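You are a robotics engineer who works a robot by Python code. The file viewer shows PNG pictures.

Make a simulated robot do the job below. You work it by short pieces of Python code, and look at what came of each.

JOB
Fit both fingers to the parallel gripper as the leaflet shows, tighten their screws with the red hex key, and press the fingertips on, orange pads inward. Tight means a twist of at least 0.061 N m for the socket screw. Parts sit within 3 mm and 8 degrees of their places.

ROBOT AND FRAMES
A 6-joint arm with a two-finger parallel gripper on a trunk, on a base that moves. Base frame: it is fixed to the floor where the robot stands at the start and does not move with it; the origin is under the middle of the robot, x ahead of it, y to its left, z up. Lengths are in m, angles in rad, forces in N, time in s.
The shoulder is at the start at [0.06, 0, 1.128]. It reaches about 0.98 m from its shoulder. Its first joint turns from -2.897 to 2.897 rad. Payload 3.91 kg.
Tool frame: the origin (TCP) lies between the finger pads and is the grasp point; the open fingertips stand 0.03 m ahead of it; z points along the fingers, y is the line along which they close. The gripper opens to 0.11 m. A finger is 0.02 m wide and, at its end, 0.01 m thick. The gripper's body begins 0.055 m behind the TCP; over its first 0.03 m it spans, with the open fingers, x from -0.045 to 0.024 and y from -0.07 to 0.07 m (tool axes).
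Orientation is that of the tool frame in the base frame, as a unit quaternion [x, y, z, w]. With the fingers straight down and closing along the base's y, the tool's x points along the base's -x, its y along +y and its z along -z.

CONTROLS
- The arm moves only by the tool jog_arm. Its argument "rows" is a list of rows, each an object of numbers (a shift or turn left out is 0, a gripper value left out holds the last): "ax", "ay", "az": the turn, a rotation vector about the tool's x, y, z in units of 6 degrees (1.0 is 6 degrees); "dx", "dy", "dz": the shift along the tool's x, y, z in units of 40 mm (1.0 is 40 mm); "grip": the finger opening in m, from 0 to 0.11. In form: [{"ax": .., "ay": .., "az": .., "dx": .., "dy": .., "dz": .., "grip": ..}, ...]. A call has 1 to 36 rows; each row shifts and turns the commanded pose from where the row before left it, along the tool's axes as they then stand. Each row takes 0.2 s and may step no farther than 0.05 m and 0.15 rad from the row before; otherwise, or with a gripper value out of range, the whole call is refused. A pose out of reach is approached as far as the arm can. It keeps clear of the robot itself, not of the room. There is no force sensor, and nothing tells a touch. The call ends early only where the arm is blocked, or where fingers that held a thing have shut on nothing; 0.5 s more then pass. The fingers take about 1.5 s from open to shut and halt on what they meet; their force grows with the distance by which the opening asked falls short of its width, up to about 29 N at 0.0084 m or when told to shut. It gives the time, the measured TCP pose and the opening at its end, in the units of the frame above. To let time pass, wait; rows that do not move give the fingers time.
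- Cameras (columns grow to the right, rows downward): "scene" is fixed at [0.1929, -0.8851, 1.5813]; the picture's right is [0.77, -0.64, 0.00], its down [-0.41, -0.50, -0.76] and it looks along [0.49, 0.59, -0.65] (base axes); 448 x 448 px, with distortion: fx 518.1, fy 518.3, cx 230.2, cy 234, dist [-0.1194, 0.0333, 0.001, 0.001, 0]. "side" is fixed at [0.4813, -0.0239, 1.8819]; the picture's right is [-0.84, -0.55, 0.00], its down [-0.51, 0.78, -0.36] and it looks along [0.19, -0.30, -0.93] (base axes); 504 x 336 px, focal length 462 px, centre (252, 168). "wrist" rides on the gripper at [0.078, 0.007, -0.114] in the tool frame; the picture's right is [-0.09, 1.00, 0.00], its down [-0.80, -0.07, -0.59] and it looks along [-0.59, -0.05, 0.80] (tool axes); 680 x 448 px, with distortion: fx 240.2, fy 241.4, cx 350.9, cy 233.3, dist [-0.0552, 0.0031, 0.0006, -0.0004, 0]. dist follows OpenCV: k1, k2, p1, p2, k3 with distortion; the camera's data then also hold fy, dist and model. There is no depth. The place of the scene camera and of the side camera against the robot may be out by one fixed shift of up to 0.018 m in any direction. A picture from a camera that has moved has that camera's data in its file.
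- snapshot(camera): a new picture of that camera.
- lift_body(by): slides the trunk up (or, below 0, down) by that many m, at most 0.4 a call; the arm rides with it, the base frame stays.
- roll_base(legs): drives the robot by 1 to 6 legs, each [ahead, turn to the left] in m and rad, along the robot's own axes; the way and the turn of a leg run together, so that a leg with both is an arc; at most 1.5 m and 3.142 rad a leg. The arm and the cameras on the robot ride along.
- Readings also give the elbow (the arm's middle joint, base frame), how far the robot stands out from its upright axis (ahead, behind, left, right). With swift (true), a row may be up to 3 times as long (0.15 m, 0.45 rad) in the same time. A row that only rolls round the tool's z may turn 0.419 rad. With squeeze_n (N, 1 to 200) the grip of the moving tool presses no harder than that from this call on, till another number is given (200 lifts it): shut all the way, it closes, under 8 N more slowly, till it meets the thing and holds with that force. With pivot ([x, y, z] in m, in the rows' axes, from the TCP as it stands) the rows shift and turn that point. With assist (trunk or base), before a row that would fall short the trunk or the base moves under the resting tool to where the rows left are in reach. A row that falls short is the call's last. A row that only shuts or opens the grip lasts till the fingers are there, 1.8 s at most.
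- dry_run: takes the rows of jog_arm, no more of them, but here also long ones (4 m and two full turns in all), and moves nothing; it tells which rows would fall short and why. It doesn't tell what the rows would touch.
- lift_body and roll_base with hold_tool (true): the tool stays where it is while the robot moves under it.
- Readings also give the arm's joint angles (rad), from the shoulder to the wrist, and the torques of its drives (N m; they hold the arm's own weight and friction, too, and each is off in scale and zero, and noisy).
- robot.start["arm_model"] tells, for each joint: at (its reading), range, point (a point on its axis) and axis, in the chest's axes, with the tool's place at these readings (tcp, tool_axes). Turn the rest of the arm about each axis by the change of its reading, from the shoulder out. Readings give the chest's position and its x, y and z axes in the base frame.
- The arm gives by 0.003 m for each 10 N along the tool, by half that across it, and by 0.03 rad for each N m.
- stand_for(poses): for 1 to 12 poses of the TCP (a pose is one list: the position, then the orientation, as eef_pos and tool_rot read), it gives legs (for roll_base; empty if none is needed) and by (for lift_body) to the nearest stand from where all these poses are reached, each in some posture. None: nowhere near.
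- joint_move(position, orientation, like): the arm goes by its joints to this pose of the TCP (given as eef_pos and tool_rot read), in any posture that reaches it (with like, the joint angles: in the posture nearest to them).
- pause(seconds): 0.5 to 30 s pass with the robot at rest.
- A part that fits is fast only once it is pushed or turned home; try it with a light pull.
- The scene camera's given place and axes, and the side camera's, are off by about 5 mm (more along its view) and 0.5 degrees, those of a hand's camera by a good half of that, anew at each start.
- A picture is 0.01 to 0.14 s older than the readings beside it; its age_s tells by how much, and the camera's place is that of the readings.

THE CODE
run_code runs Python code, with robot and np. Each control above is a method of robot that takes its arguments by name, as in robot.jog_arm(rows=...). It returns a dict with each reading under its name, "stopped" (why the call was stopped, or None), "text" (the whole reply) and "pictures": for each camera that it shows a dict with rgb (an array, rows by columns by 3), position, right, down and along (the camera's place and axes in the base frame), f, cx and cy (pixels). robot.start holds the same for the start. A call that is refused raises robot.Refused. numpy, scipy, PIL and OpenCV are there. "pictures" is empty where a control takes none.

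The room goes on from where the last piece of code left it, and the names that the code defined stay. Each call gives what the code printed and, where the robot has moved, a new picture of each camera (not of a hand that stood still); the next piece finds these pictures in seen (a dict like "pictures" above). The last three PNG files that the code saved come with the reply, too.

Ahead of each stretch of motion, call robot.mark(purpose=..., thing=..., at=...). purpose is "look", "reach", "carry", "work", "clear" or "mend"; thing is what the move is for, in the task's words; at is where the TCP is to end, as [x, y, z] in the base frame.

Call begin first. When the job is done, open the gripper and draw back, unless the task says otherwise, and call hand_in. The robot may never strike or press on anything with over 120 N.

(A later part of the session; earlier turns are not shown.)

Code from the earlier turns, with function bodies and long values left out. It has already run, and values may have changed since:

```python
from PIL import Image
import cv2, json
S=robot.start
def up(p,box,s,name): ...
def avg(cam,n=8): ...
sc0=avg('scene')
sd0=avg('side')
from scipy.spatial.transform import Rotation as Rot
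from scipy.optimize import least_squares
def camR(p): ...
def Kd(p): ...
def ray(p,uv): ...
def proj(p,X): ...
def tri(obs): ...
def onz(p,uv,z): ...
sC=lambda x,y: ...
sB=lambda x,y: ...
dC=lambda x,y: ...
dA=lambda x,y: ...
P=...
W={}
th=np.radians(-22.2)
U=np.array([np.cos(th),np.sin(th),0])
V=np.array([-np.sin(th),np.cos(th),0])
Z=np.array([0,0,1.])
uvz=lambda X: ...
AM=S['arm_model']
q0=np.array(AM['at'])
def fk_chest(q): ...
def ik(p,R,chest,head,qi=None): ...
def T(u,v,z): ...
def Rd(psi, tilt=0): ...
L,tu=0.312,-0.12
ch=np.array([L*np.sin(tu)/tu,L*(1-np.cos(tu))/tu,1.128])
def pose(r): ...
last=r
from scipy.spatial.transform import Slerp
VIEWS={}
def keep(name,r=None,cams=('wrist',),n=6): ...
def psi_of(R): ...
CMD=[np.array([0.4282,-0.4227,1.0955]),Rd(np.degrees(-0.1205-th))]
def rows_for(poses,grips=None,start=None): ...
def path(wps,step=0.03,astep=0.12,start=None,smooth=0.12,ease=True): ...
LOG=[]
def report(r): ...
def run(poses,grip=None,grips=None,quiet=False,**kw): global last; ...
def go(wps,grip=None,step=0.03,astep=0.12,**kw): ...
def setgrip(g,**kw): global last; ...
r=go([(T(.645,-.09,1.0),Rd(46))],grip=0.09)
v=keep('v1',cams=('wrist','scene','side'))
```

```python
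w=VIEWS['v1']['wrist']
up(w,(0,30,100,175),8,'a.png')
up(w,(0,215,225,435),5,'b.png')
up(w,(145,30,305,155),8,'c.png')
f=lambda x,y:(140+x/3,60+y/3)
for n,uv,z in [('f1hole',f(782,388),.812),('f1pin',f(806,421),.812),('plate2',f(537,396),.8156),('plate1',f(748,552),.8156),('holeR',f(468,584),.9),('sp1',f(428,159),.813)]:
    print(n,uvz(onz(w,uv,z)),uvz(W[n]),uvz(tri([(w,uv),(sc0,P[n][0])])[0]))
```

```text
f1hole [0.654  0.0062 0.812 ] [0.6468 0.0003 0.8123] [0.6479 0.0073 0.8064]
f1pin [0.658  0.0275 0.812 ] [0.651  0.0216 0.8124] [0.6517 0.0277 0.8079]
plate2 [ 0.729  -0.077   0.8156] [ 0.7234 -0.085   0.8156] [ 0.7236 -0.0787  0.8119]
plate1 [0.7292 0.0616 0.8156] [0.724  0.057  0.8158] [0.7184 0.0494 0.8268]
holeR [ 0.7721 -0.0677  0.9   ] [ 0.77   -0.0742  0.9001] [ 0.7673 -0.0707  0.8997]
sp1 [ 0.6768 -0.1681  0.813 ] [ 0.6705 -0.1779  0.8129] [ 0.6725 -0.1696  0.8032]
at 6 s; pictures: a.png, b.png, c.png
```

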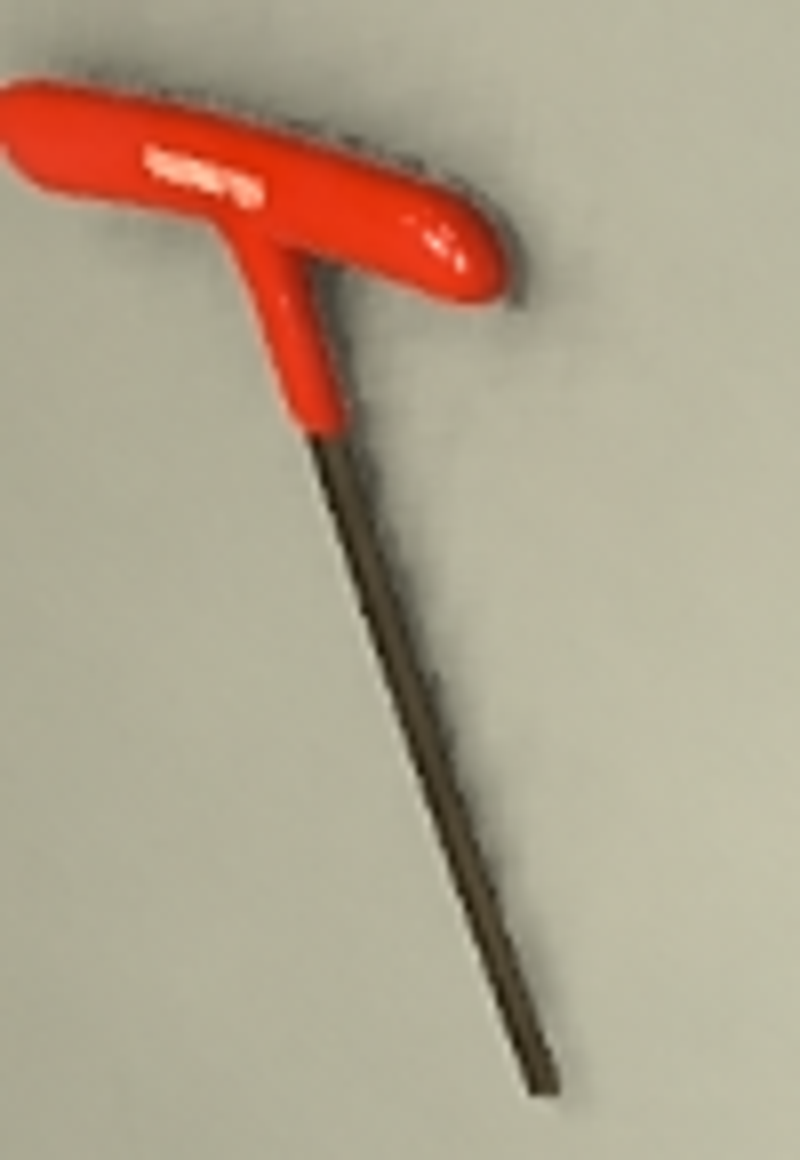

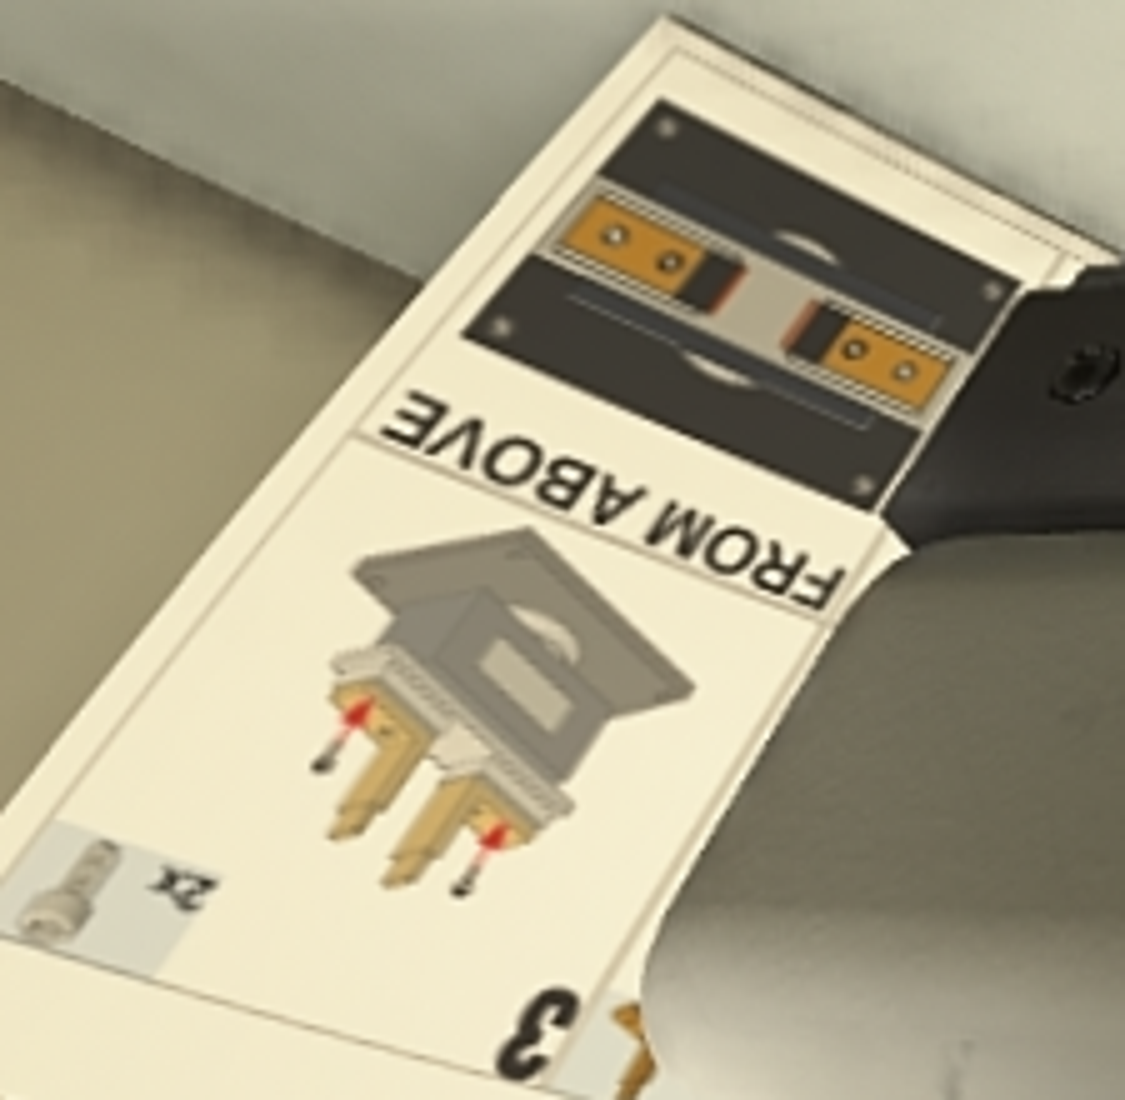

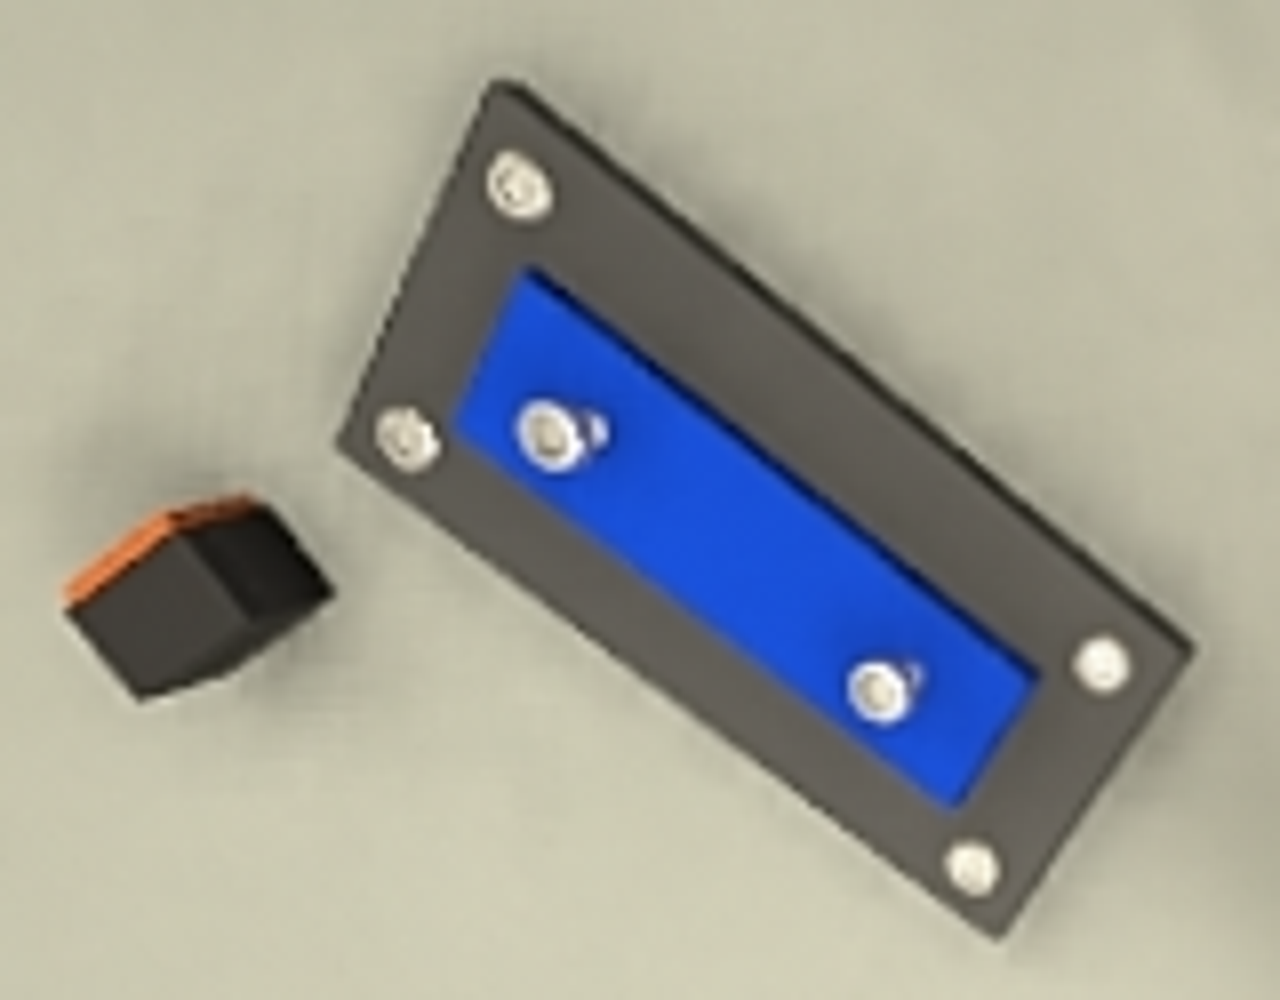

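```python
r=go([(T(.655,.035,.955),Rd(76)),(T(.655,.042,.912),Rd(79))],grip=0.05)
v=keep('v2',cams=('wrist','scene','side'))
up(v['wrist'],(100,20,460,280),4,'a.png')
```

```text
t 8.3 stopped None uvz [0.6547 0.0425 0.9103] psi 78.8 err mm [-0.3  0.5 -1.7] rot mrad [-4.1 -1.8 -3.2] open 0.05
  q [0.494, 0.222, 0.0, 2.456, -0.007, 0.461, -1.597] tau [0.56, -11.71, 0.27, -4.85, 0.08, 0.07, -0.08] chest [0.2963, -0.0153, 1.0497]
at 8 s; pictures: scene, wrist, side, a.png
```

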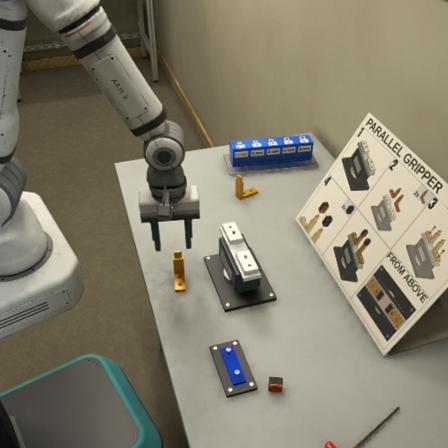

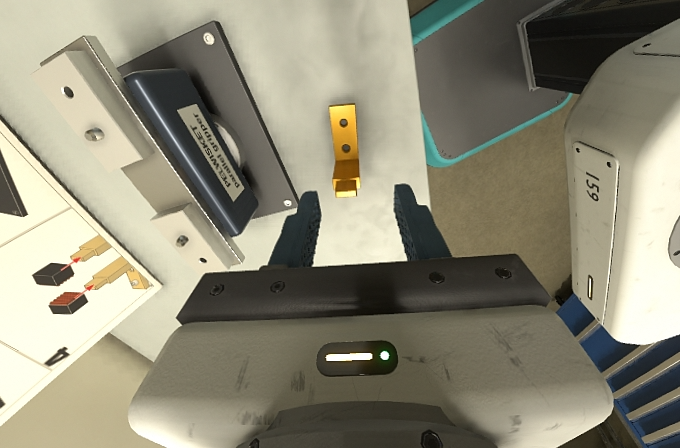

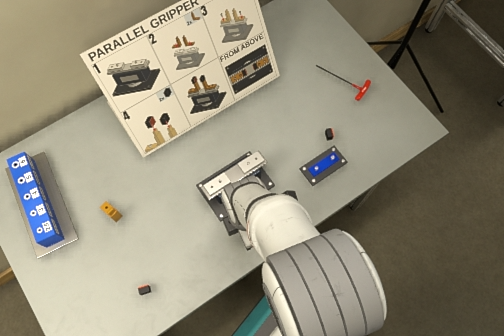

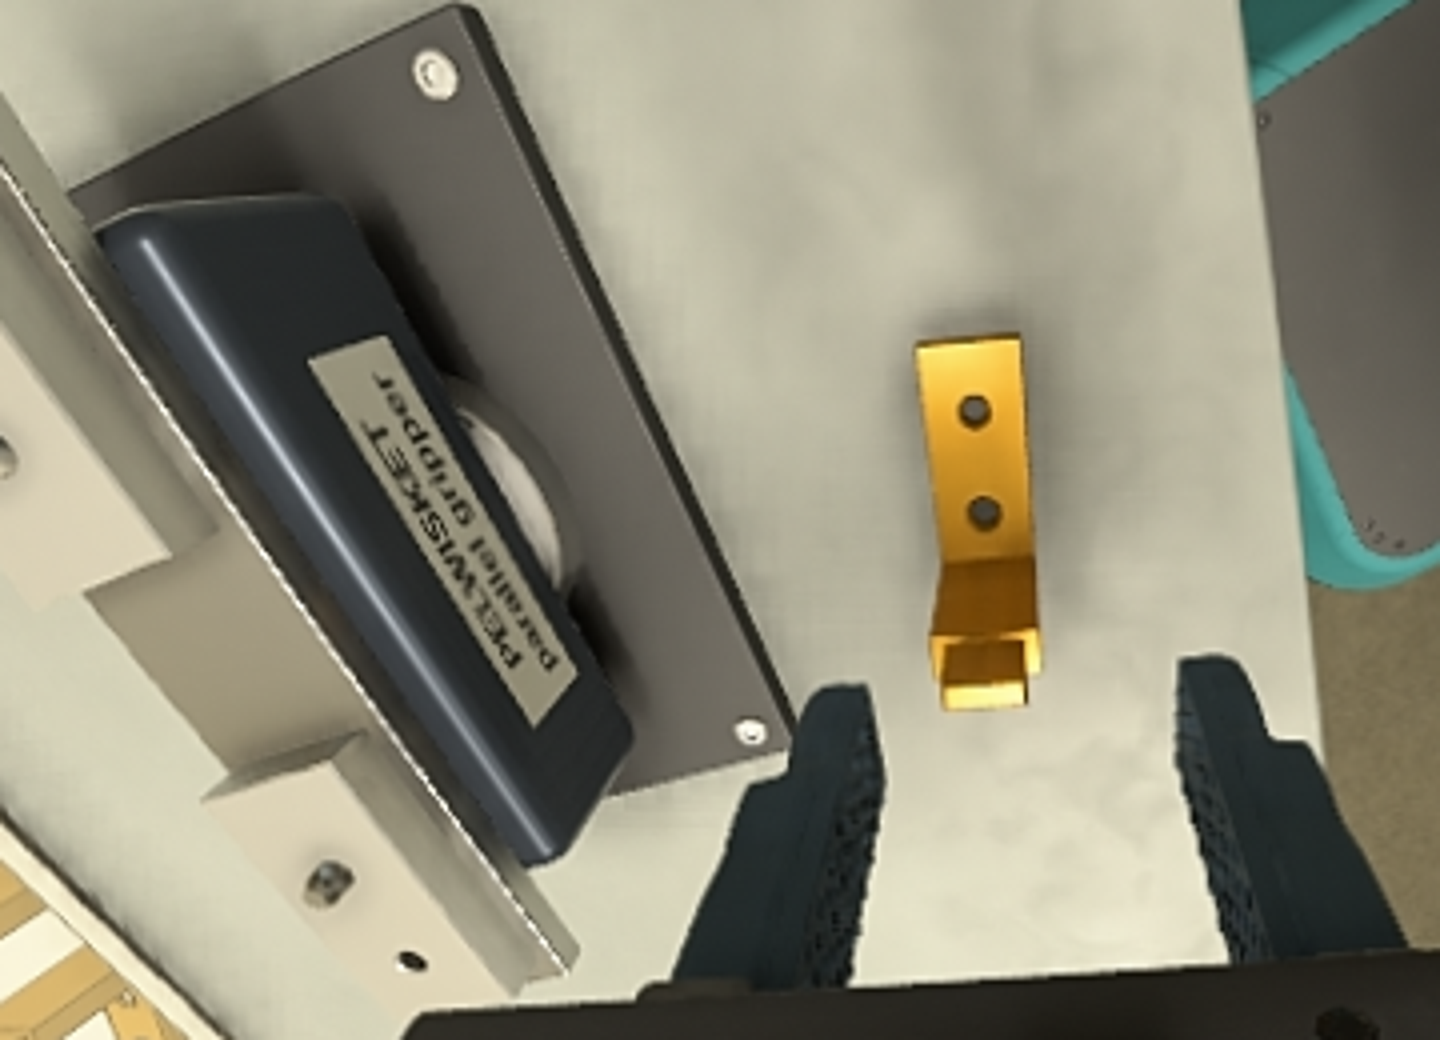

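```python
from PIL import ImageDraw
rel=[]
for r_,w_ in [(S,S['pictures']['wrist'])]+[(v['r'],v['wrist']) for v in VIEWS.values()]:
    p,R=pose(r_); rel.append((R.T@(w_['position']-p),R.T@camR(w_))); print(rel[-1][0],Rot.from_matrix(rel[-1][1]).as_euler('ZXZ',degrees=True))
Rc0=Rot.from_matrix([x[1] for x in rel]).mean().as_matrix()
tc0=np.mean([(camR(w_)@Rc0.T).T@(w_['position']-np.array(r_['eef_pos'])) for r_,w_ in [(S,S['pictures']['wrist'])]+[(v['r'],v['wrist']) for v in VIEWS.values()]],0)
print(tc0,Rc0)
def tiles(items,name,half=12,s=14,cols=4,gamma=1):
    # items: (pic,(x,y),label[,marks])
    n=len(items);rows=(n+cols-1)//cols;Wd=2*half*s
    out=Image.new('RGB',(cols*Wd,rows*Wd))
    for i,it in enumerate(items):
        p,c,lab=it[:3];x0=int(round(c[0]))-half;y0=int(round(c[1]))-half
        a=255*(np.clip(p['rgb'],0,255)/255.)**gamma
        im=Image.fromarray(a.astype(np.uint8)).crop((x0,y0,x0+2*half,y0+2*half)).resize((Wd,Wd),Image.BICUBIC)
        d=ImageDraw.Draw(im);d.text((3,3),f'{lab} {x0},{y0}',fill=(0,255,0))
        for m in (it[3] if len(it)>3 else [c]):
            x,y=(m[0]-x0)*s,(m[1]-y0)*s;d.line([x-4,y,x+4,y],fill=(255,0,255));d.line([x,y-4,x,y+4],fill=(255,0,255))
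        out.paste(im,((i%cols)*Wd,(i//cols)*Wd))
    out.save(name)
from scipy import ndimage as ndi
def blob(p,c,rad=8,bright=True,ch=None,frac=.5,s=8,hull=True):
    x0=int(round(c[0]))-rad;y0=int(round(c[1]))-rad
    a=np.asarray(p['rgb'],float)[y0:y0+2*rad,x0:x0+2*rad]; a=a.mean(2) if ch is None else a[...,ch]
    if not bright:a=255-a
    b=cv2.resize(a,None,fx=s,fy=s,interpolation=cv2.INTER_CUBIC)
    yy,xx=np.mgrid[:b.shape[0],:b.shape[1]];rr=np.hypot((xx+.5)/s+x0-c[0],(yy+.5)/s+y0-c[1])
    hi=np.percentile(b[rr<rad*.45],85);lo=np.percentile(b[rr<rad],30)
    lab,n=ndi.label(b>lo+frac*(hi-lo))
    k=np.argmax([((lab==i)&(rr<rad*.5)).sum() for i in range(1,n+1)])+1
    m=(lab==k).astype(np.uint8)
    if hull:
        h=cv2.convexHull(cv2.findNonZero(m));m=cv2.fillConvexPoly(np.zeros_like(m),h,1)
    return np.array([(xx[m>0].mean()+.5)/s+x0,(yy[m>0].mean()+.5)/s+y0]),2*np.sqrt(m.sum()/np.pi)/s
OBS={}
def pic(vn): return sc0 if vn=='scene' else sd0 if vn=='side' else VIEWS[vn]['wrist']
def addblobs(lst,name='a.png',cols=6,s=10):
    its=[]
    for vn,k,c,rad in lst:
        br=k.startswith(('plate','sp','screw'))
        cc,d=blob(pic(vn),c,rad,br,ch=0); OBS[vn,k]=cc; its.append((pic(vn),cc,f'{vn} {k} d{d:.1f}'))
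    tiles(its,name,half=10,s=s,cols=cols)
lst=[]
for k in ['holeL','holeR','plate1','plate2','plate3','sp1','sp2','sp3','sp4','f1hole','f1pin','f2hole','screw1','screw2']:
    lst.append(('scene',k,P[k][0],4))
    if k!='plate3': lst.append(('side',k,P[k][1],4))
addblobs(lst,'a.png',cols=7)
g=lambda x,y:(145+x/8,30+y/8); h=lambda x,y:(100+x/4,20+y/4)
lst=[('v1','sp4',g(519,186),7),('v1','sp3',g(408,439),7),('v1','sp1',g(1101,664),7),('v1','sp2',g(971,868),7),('v1','plate2',f(537,396),6),('v1','plate1',f(748,552),5),('v1','f1hole',f(782,388),5),('v1','f1pin',f(806,421),5),('v1','holeR',f(468,584),5),
('v2','plate2',h(435,74),10),('v2','plate1',h(751,731),7),('v2','f1hole',h(974,411),8),('v2','f1pin',h(984,512),8),('v2','holeR',(67.5,93),12),
('v0','sp4',(323,185.5),4),('v0','sp1',(371.5,194.5),4),('v0','sp3',(321.5,205),4),('v0','sp2',(367,212.5),4),('v0','plate2',(410,226),4)]
addblobs(lst,'b.png',cols=7)
tiles([(pic(vn),c,vn,[]) for vn,c in [('v0',(270,208)),('v1',(284,208)),('v2',(312,206)),('v0',(447,197)),('v1',(432,197)),('v2',(403,199))]],'c.png',half=20,s=11,cols=3,gamma=.6)
```

```text
[ 0.0777  0.0058 -0.1145] [ -85.2306   36.4024 -179.7549]
[ 0.0778  0.0068 -0.1112] [-85.0785  36.523  179.9417]
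[ 0.0784  0.0048 -0.1131] [-85.0684  36.6981 179.8935]
[ 0.0788  0.0062 -0.1131] [-84.9766  36.5718 179.875 ]
[ 0.0782  0.0059 -0.113 ] [[-0.0855 -0.8004 -0.5933]
 [ 0.9963 -0.0686 -0.051 ]
 [ 0.0001 -0.5955  0.8034]]
at 8 s; pictures: a.png, b.png, c.png
```

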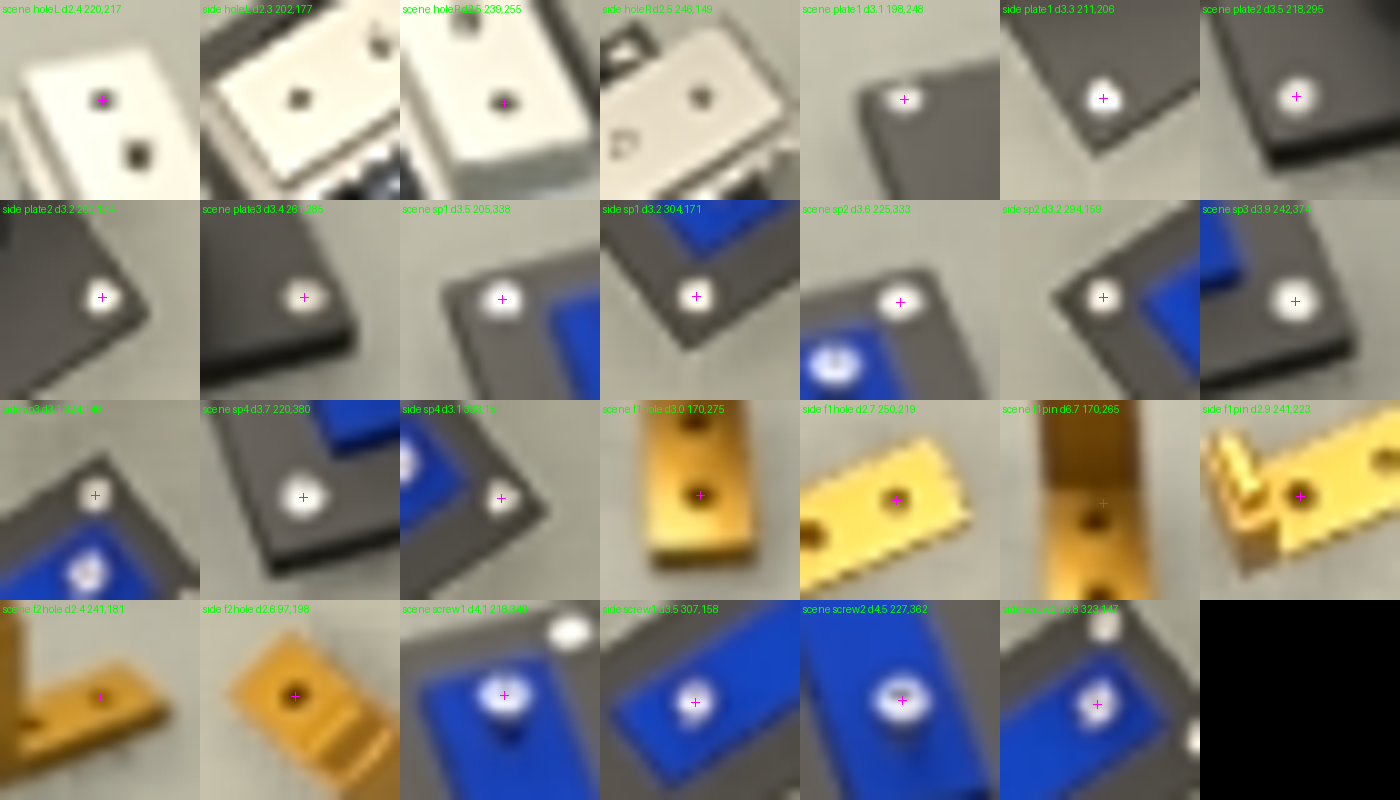

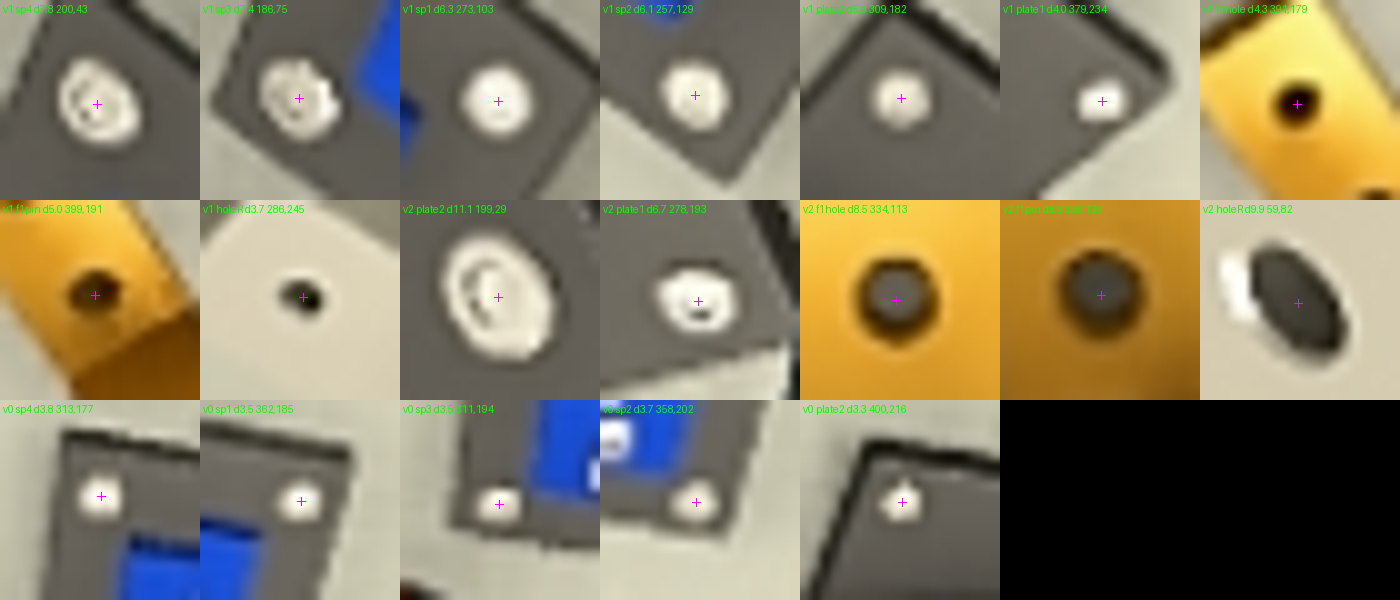

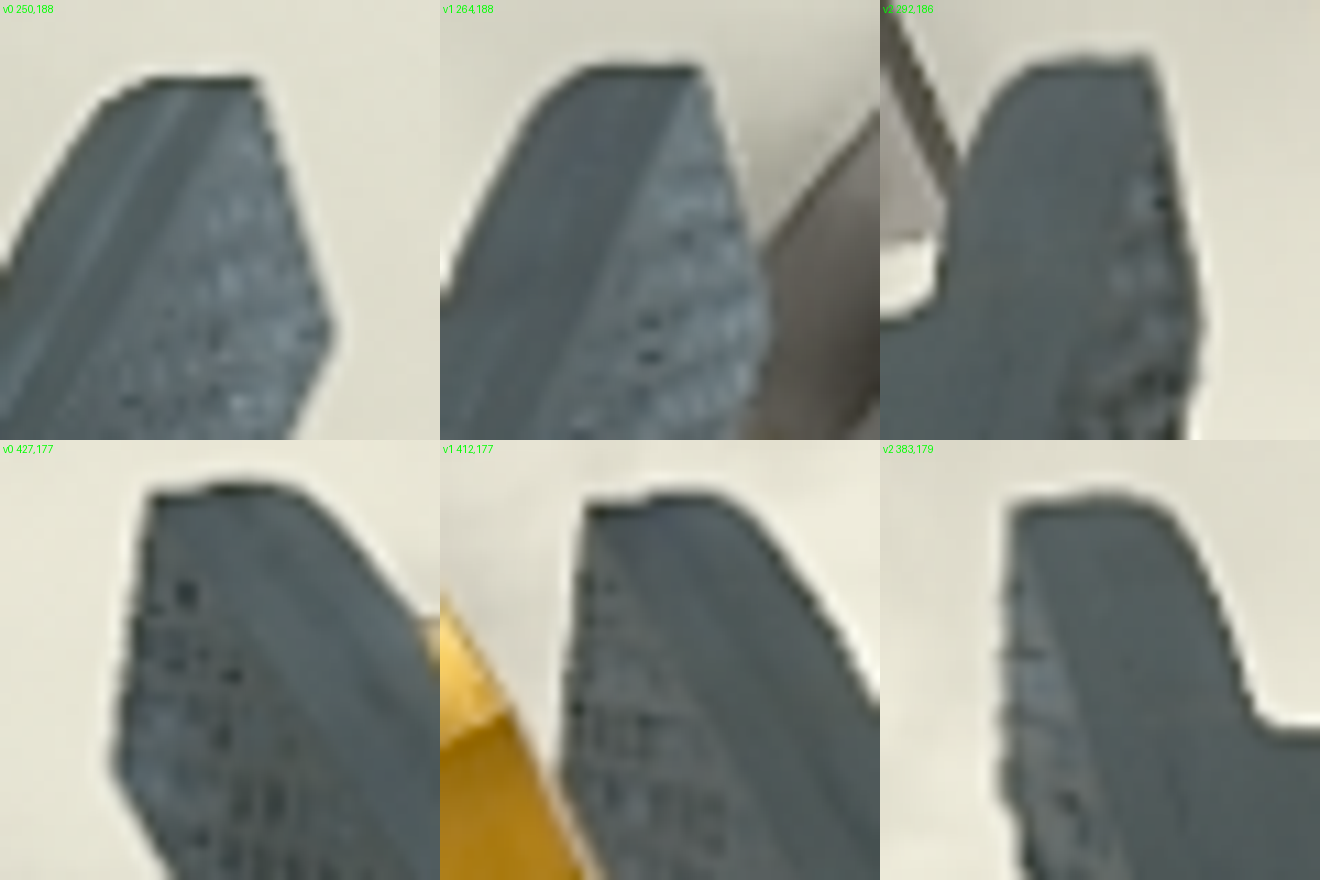

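```python
OBS['scene','f1pin']=np.array([179.55,277.1])
TIPS=[(.110,-1,1,(250+260/11,188+77/11)),(.110,-1,-1,(250+337/11,188+337/11)),(.09,-1,1,(264+262/11,188+64/11)),(.09,-1,-1,(264+332/11,188+325/11)),(.05,-1,1,(292+270/11,186+54/11)),(.05,-1,-1,(292+324/11,186+322/11)),
(.110,1,1,(427+149/11,177+52/11)),(.110,1,-1,(427+110/11,177+328/11)),(.09,1,1,(412+146/11,177+61/11)),(.09,1,-1,(412+118/11,177+337/11)),(.05,1,1,(383+128/11,179+62/11)),(.05,1,-1,(383+119/11,179+340/11))]
def pj(p,Rc,tc,X):
    K,d=Kd(p);Y=(np.atleast_2d(X)-tc)@Rc;x=Y[:,0]/Y[:,2];y=Y[:,1]/Y[:,2];r2=x*x+y*y
    k=1+d[0]*r2+d[1]*r2**2+d[4]*r2**3
    return np.c_[K[0,0]*(x*k+2*d[2]*x*y+d[3]*(r2+2*x*x))+K[0,2],K[1,1]*(y*k+d[2]*(r2+2*y*y)+2*d[3]*x*y)+K[1,2]]
rv=lambda a:cv2.Rodrigues(np.array(a,float))[0]
def lg(R): return Rot.from_matrix(R).as_rotvec()
def sk(R): return np.array([R[2,1]-R[1,2],R[0,2]-R[2,0],R[1,0]-R[0,1]])/2
def fkw(r):
    a,B=fk_chest(np.array(r['joint angles']));C=rv([0,0,-0.1201])
    return C@a+np.array([0.2968,-0.0140,1.128-0.553-r['trunk travel left (down, up)'][0]]),C@B
CAL={};SIG={}
def BA(verbose=True):
    vs=sorted({v for v,k in OBS if v not in('scene','side')});ks=sorted({k for v,k in OBS})
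    ks=[k for k in ks if sum(1 for v,kk in OBS if kk==k)>=2]
    X0={k:tri([(pic(v),OBS[v,kk]) for v,kk in OBS if kk==k])[0] for k in ks}
    byv={v:[k for k in ks if (v,k) in OBS] for v in vs+['scene','side']}
    pre={v:(pose(VIEWS[v]['r']),camR(pic(v))@Rc0.T,fkw(VIEWS[v]['r'])) for v in vs}
    Rs={c:camR(pic(c)) for c in('scene','side')}
    n0=32;tp=np.array([t[3] for t in TIPS]);w0=pic(vs[0])
    def unpack(x):
        o={'tc':tc0+x[0:3],'Rc':rv(x[3:6])@Rc0,'cam':{},'tool':{}}
        for i,c in enumerate(('scene','side')): o['cam'][c]=(rv(x[9+6*i:12+6*i])@Rs[c],pic(c)['position']+x[6+6*i:9+6*i])
        for i,v in enumerate(vs):
            y=x[n0+6*i:n0+6*i+6];p=VIEWS[v]['cmd'][0]+y[:3];R=rv(y[3:])@VIEWS[v]['cmd'][1]
            o['tool'][v]=(p,R);o['cam'][v]=(R@o['Rc'],p+R@o['tc'])
        b=n0+6*len(vs);o['X']={k:X0[k]+x[b+3*i:b+3*i+3] for i,k in enumerate(ks)}
        return o
    def res(x,det=False):
        o=unpack(x);rs=[x[0:3]/.003,x[3:6]/.006,x[6:9]/.015,x[9:12]/.01,x[12:15]/.015,x[15:18]/.01,x[18:21]/.001,x[21:24]/.002,x[24:27]/.002,x[27:30]/.002,x[30:31]/.001,x[31:32]/.0005];D={}
        for v in byv:
            if not byv[v]: continue
            e=pj(pic(v),*o['cam'][v],[o['X'][k] for k in byv[v]])-np.array([OBS[v,k] for k in byv[v]]);D[v]=dict(zip(byv[v],e))
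            rs.append((e/np.array([SIG.get((v,k),.2) for k in byv[v]])[:,None]).ravel())
        e=pj(w0,o['Rc'],o['tc'],[(sx*(.01+x[30]),sy*op/2,.03+x[31]) for op,sy,sx,_ in TIPS])-tp;rs.append(e.ravel()/.4);D['tips']=dict(enumerate(e))
        for v in vs:
            p,R=o['tool'][v];(pe,Re),Rk,(pf,Rf)=pre[v];pc,Rcm=VIEWS[v]['cmd']
            E=[p-pe,sk(R@Re.T),p+R@tc0-pic(v)['position'],sk(R@Rk.T),p-pc-x[18:21],sk(R@Rcm.T)-x[21:24],p-pf-x[24:27],sk(R@Rf.T)-x[27:30]]
            cw=0 if VIEWS[v].get('contact') else 1
            rs+=[E[0]/.0008,E[1]/.0025,E[2]/.0008,E[3]/.0025,cw*E[4]/.001,cw*E[5]/.004,E[6]/.001,E[7]/.002];D['P'+v]=E
        return D if det else np.concatenate(rs)
    s=least_squares(res,np.zeros(n0+6*len(vs)+3*len(ks)),x_scale=.001,loss='soft_l1',f_scale=2.)
    CAL.update(unpack(s.x));CAL['x']=s.x;D=res(s.x,True)
    cov=np.linalg.inv(s.jac.T@s.jac);sd=np.sqrt(np.diag(cov))
    if verbose:
        print('cost',s.cost,'n',len(s.fun),'cam off',s.x[:6]*1e3,'sd',sd[:6]*1e3,'\ncmd off',s.x[18:24]*1e3,'fk off',s.x[24:30]*1e3,'tip',s.x[30:32]*1e3)
        for v in list(byv)+['tips']:
            if v in D: print(v,'rms %.2f'%np.sqrt(np.mean(np.square(list(D[v].values())))),{k:np.round(e,1).tolist() for k,e in D[v].items() if np.abs(e).max()>.5})
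        for v in vs[-verbose*4:]: print(v,' | '.join(n+' '+' '.join('%.1f'%a for a in np.r_[uvz(D['P'+v][2*i]),uvz(D['P'+v][2*i+1])]*1e3) for i,n in enumerate(['eef','cam','cmd','fk'])))
        b=n0+6*len(vs)
        for i,k in enumerate(ks): print(k,uvz(CAL['X'][k]),np.round(sd[b+3*i:b+3*i+3]*1e3,1))
def cp(vn):
    p=dict(pic(vn));R,t=CAL['cam'][vn];p.update(position=t,right=R[:,0],down=R[:,1],along=R[:,2]);return p
BA()
```

```text
cost 20.688548216229773 n 218 cam off [ 0.456  -3.0662  0.1692 -1.0652  0.2169  1.5282] sd [0.3662 0.4308 0.5813 2.2668 2.1874 1.7954] 
cmd off [ 0.1786  0.2769 -0.5504 -0.342   0.4407 -1.015 ] fk off [ 0.6697  0.7533 -0.2577  0.8284  0.447  -0.1948] tip [-0.6122 -0.0223]
v0 rms 0.07 {}
v1 rms 0.05 {}
v2 rms 0.03 {}
scene rms 0.04 {}
side rms 0.05 {}
tips rms 0.32 {4: [1.1, 0.2], 5: [0.6, 0.0]}
v0 eef 0.2 0.1 -0.9 -1.8 -0.8 1.0 | cam 0.0 -0.7 0.9 -1.2 -1.2 0.5 | cmd -0.2 0.2 0.7 0.6 -0.4 0.5 | fk 0.2 0.3 0.1 0.9 0.1 -0.7
v1 eef -0.4 -0.4 -0.2 0.9 -1.3 1.0 | cam -1.1 0.4 -0.4 -0.1 1.3 -0.0 | cmd 0.3 0.1 -0.7 -0.3 4.5 -2.5 | fk -0.5 -0.1 -0.4 -0.4 1.9 1.1
v2 eef 0.3 -0.2 0.6 1.0 -0.5 0.2 | cam 0.7 0.3 0.4 1.0 0.7 0.5 | cmd -0.1 0.0 -0.5 -2.6 -2.6 -2.0 | fk 0.4 -0.0 0.2 -0.0 -1.1 -0.6
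f1hole [0.6555 0.0072 0.8058] [0.6 0.6 1.4]
f1pin [0.6598 0.0285 0.8061] [0.7 0.6 1.5]
f2hole [0.9069 0.2777 0.8046] [2.4 1.5 2.8]
holeL [0.7787 0.0527 0.8925] [1.1 0.8 1.3]
holeR [ 0.7783 -0.0671  0.8923] [0.8 0.5 1. ]
plate1 [0.7327 0.0637 0.8089] [1.  0.7 1.5]
plate2 [ 0.7317 -0.0779  0.8088] [0.8 0.6 1.2]
screw1 [ 0.6971 -0.1911  0.8208] [0.8 0.7 1.3]
screw2 [ 0.6969 -0.2413  0.8207] [0.8 0.8 1.4]
sp1 [ 0.6784 -0.1703  0.8069] [0.7 0.6 1.3]
sp2 [ 0.7164 -0.1704  0.8063] [0.8 0.7 1.3]
sp3 [ 0.7159 -0.2624  0.8058] [0.8 0.9 1.3]
sp4 [ 0.6778 -0.2623  0.8062] [0.7 0.8 1.3]
at 8 s; pictures: none, as the robot has not moved
```

```python
c2=cp('v2');X=CAL['X']
d=X['f1hole']-X['f1pin'];d[2]=0;print(np.linalg.norm(d),np.degrees(np.arctan2(d@V,d@U)));d/=np.linalg.norm(d);e=np.cross(Z,d)
loc=lambda Q:np.round(np.array([(Q-X['f1pin'])@d,(Q-X['f1pin'])@e,Q[2]-.806])*1000,1)
def onplane(p,uv,q,n):
    o,v=ray(p,uv);return o+v*((q-o)@n)/(v@n)
for uv in [(917,347),(1021,340),(940,562),(1032,557)]: print(loc(onz(c2,h(*uv),.806)))
q=(onz(c2,h(940,562),.806)+onz(c2,h(1032,557),.806))/2
for uv in [(930,636),(1039,629)]: print('posttop',loc(onplane(c2,h(*uv),q,d)))
cs=cp('scene')
for uv in [(80,291),(139,289)]: print('posttop sc',loc(onplane(cs,sC(*uv),q,d)))
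Q,er=tri([(c2,h(984.5,695)),(cs,sC(107,248))]);print('tenon top',loc(Q),er)
for uv in [(940,684),(1027,679),(943,711),(1028,705)]: print(loc(onz(c2,h(*uv),Q[2])))
Q,er=tri([(c2,h(984.5,632.5)),(cs,sC(109.5,291))]);print('post top',loc(Q),er)
for uv in [(930,636),(1039,629),(936,679),(1041,672),(946,643),(1024,638)]: print(loc(onz(c2,h(*uv),Q[2])))
up(c2,(315,95,375,205),11,'a.png');up(cs,(165,244,195,296),22,'b.png');up(c2,(20,25,260,280),5,'c.png')
```

```text
0.021698985922472692 -101.29562115329877
[35.5 10.5  0. ]
[ 34.9 -10.9   0. ]
[-10.   11.3   0. ]
[-10.6 -10.    0. ]
posttop [-10.3  11.   41.1]
posttop [-10.3 -10.5  41.9]
posttop sc [-10.3  -9.6  44.4]
posttop sc [-10.3  10.5  43.2]
tenon top [-15.1   0.5  58.8] [np.float64(0.00016409051324500174), np.float64(0.00016409051324503814)]
[-12.1   8.2  58.8]
[-12.5  -7.7  58.8]
[-17.7   8.4  58.8]
[-17.7  -7.5  58.8]
post top [-9.1  0.2 44.4] [np.float64(0.00018115957001959388), np.float64(0.00018115957001947045)]
[-8.9 10.6 44.4]
[ -9.2 -10.5  44.4]
[-18.   10.6  44.4]
[-18.2 -10.3  44.4]
[-10.6   7.7  44.4]
[-10.8  -7.5  44.4]
at 8 s; pictures: a.png, b.png, c.png
```

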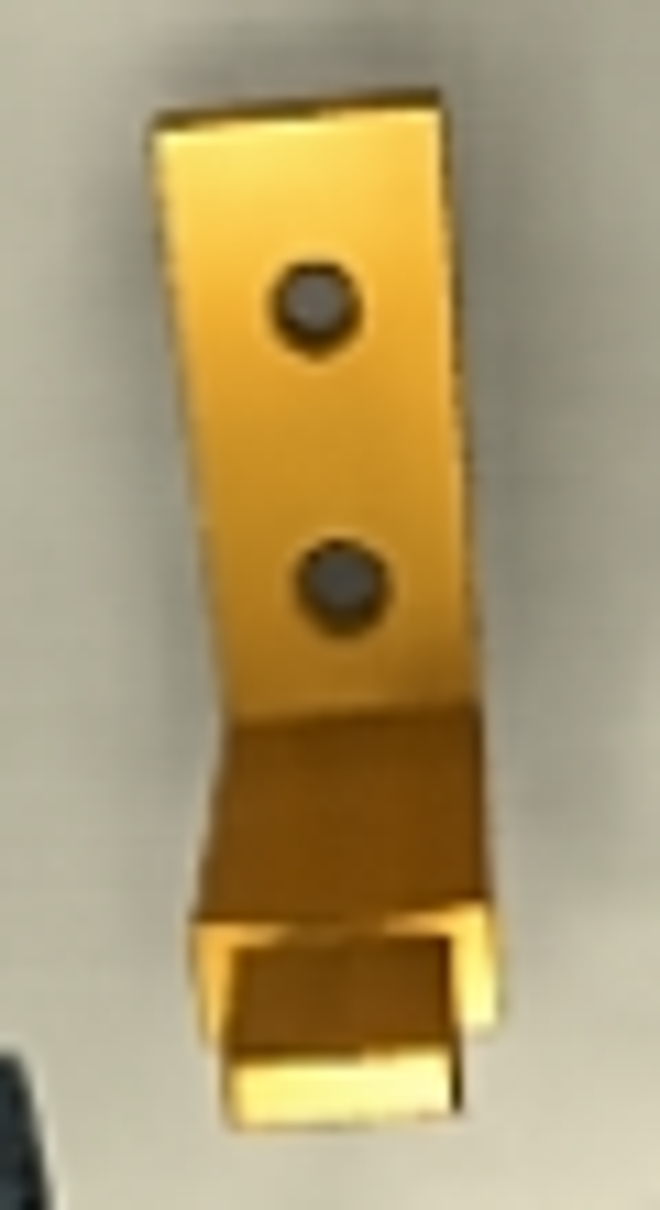

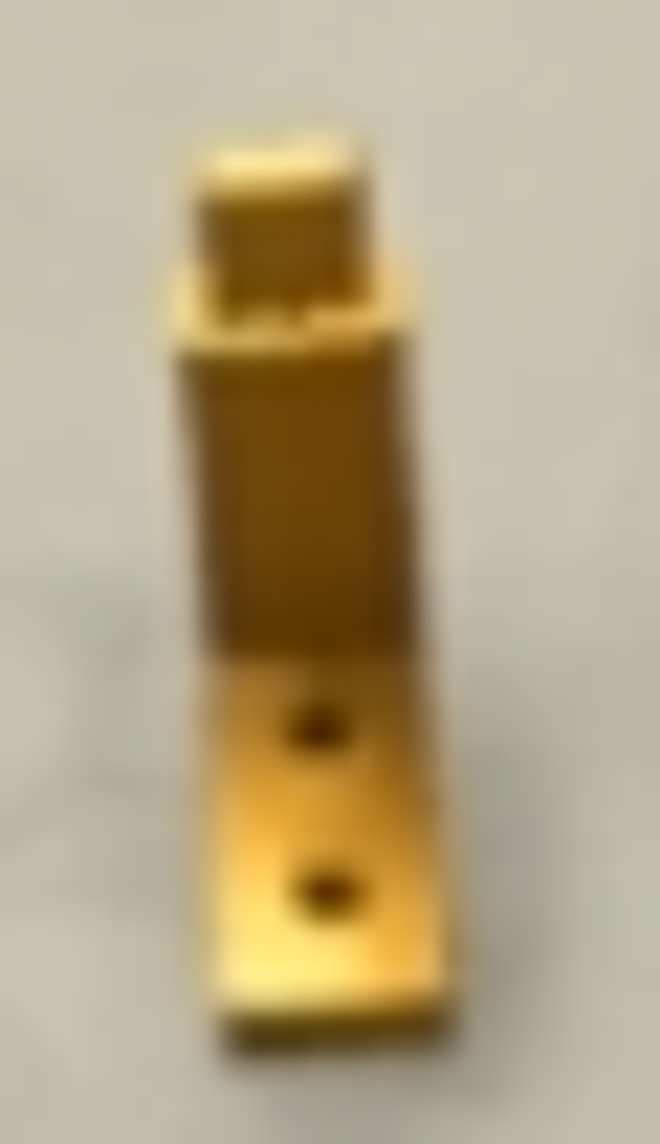

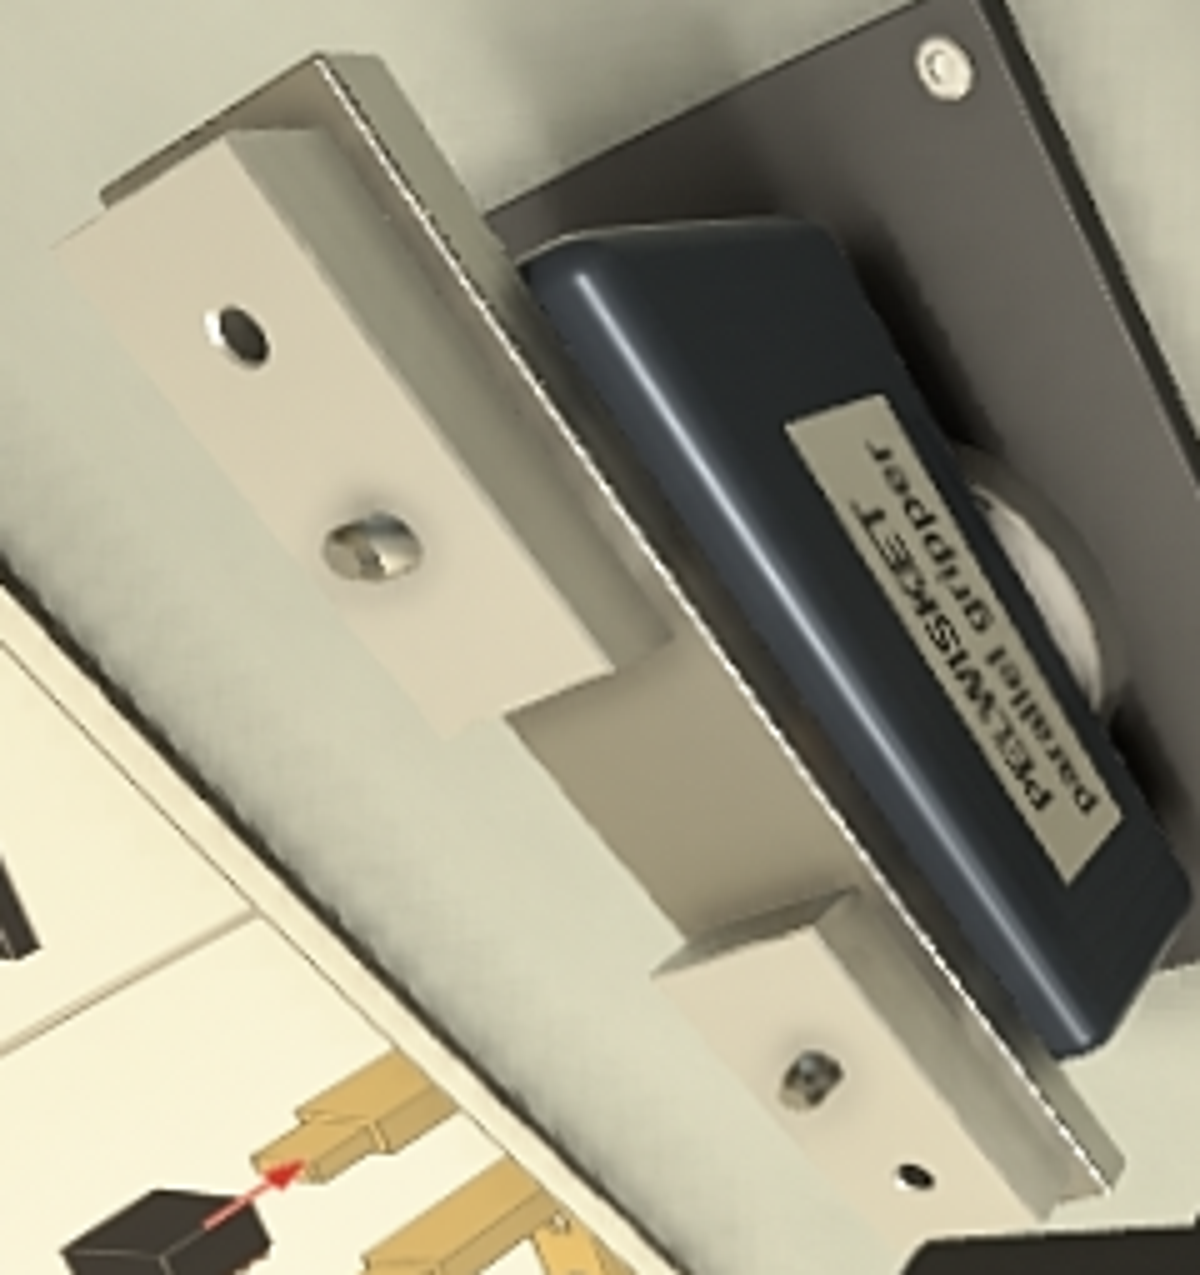

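```python
k5=lambda x,y:np.array((20+x/5,25+y/5))
OBS['v2','holeR']=k5(237,336);OBS['v2','holeL']=k5(914,1177);SIG['v1','holeR']=.5
BA(0);X=CAL['X']
d=X['f1hole']-X['f1pin'];d[2]=0;d/=np.linalg.norm(d)
G=X['f1pin']-d*.0135;G[2]=.8425;print(uvz(G))
robot.mark(purpose='reach',thing='first finger',at=list(G))
r=go([(G+Z*.04,Rd(78.7)),(G,Rd(78.7))],grip=0.036,step=.018)
v=keep('v3',cams=('wrist','scene'))
r=setgrip(0.0)
v=keep('v4',cams=('wrist','scene'))
up(VIEWS['v3']['wrist'],(290,90,420,270),6,'a.png');up(VIEWS['v4']['wrist'],(290,90,420,270),6,'b.png')
```

```text
[0.6624 0.0416 0.8425]
t 9.8 stopped None uvz [0.6629 0.0417 0.8408] psi 78.8 err mm [ 0.5  0.  -1.7] rot mrad [-4.1 -1.8  2. ] open 0.0362
  q [0.489, 0.435, 0.0, 2.454, -0.01, 0.251, -1.587] tau [0.09, -14.49, -0.03, -3.71, 0.01, -0.08, 0.0] chest [0.2965, -0.0153, 1.0497]
t 10.5 stopped None uvz [0.6631 0.0417 0.8407] psi 78.8 err mm [ 0.7  0.1 -1.8] rot mrad [-4.1 -1.8  2. ] open 0.0216
  q [0.487, 0.435, 0.0, 2.452, -0.012, 0.251, -1.585] tau [0.02, -13.92, -0.07, -3.51, -0.01, -0.06, -0.02] chest [0.2964, -0.0152, 1.0497]
at 11 s; pictures: scene, wrist, side, a.png, b.png
```

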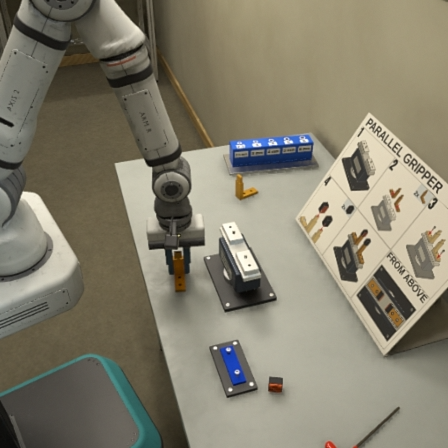

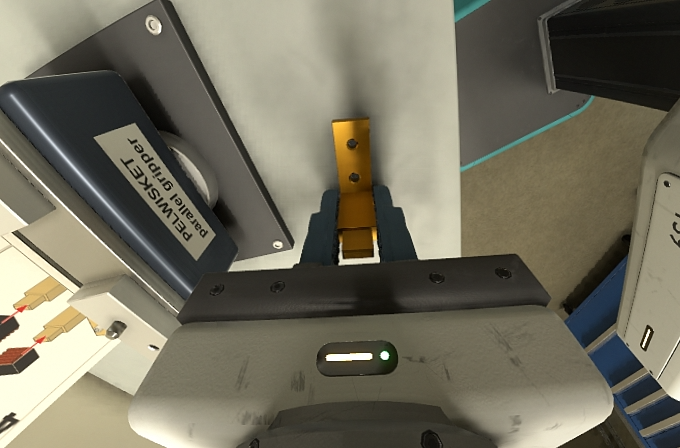

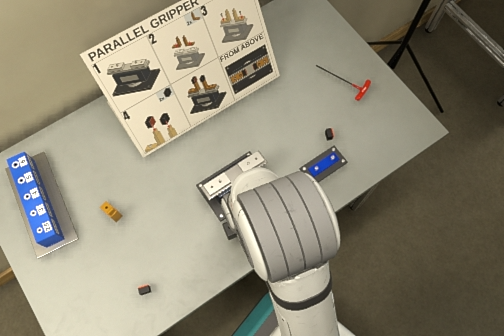

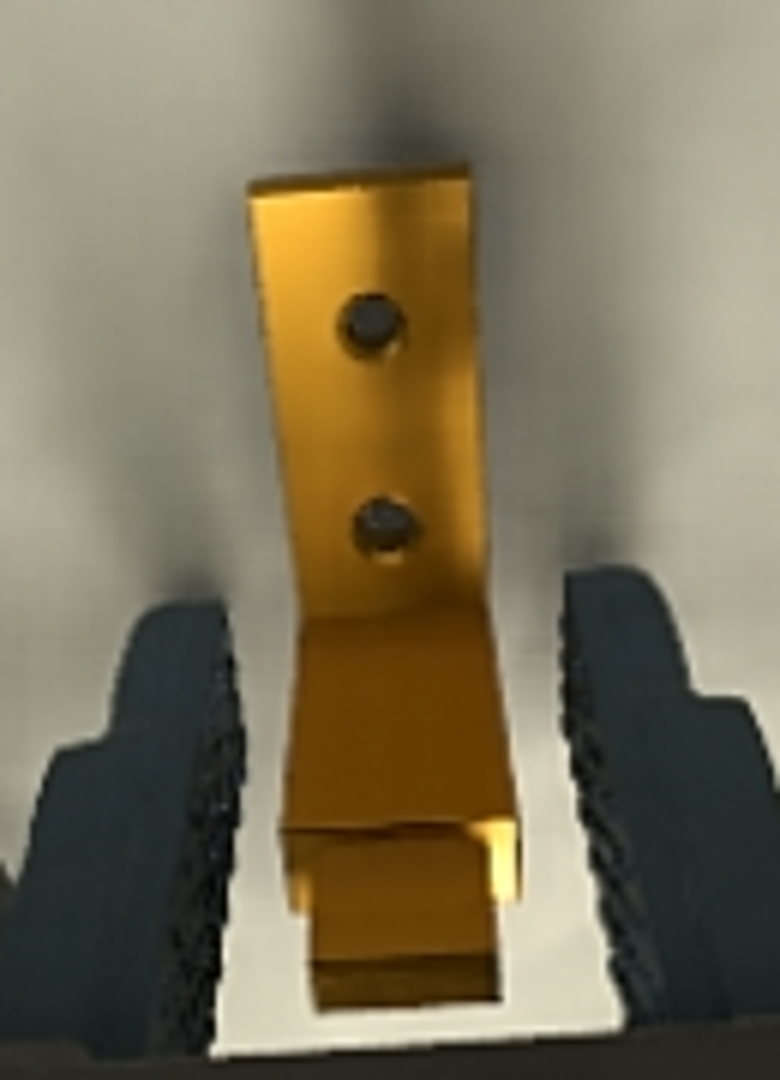

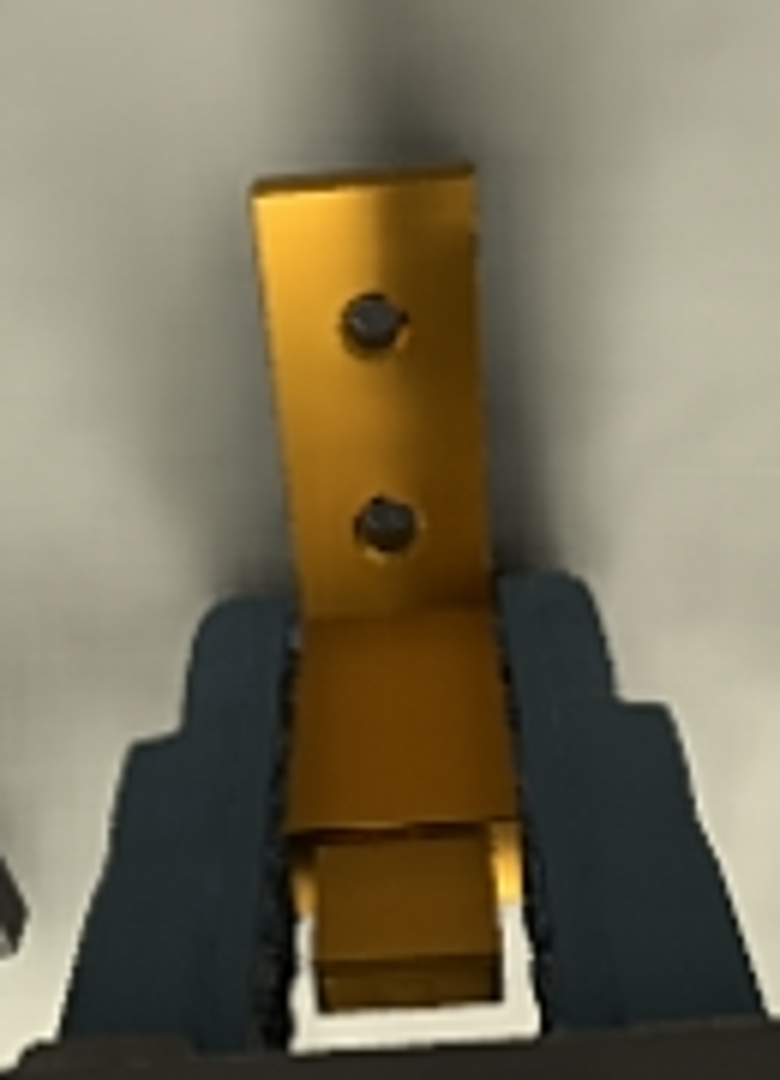

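```python
robot.mark(purpose='carry',thing='first finger',at=list(T(.778,-.0316,.935)))
r=go([(T(.672,.035,.935),Rd(81)),(T(.70,.005,.965),Rd(86)),(T(.748,-.026,.962),Rd(90))],step=.025)
v=keep('v5',cams=('wrist','scene'))
up(v['wrist'],(220,60,420,270),6,'a.png')
```

```text
t 13.2 stopped None uvz [ 0.7461 -0.0262  0.9608] psi 90.0 err mm [-1.9 -0.2 -1.2] rot mrad [2.8 0.5 0.4] open 0.0215
  q [0.602, 0.311, 0.0, 2.103, 0.005, 0.728, -1.913] tau [0.46, -15.58, 0.15, -6.86, 0.02, -0.16, -0.03] chest [0.2962, -0.0151, 1.0497]
at 13 s; pictures: scene, wrist, side, a.png
```

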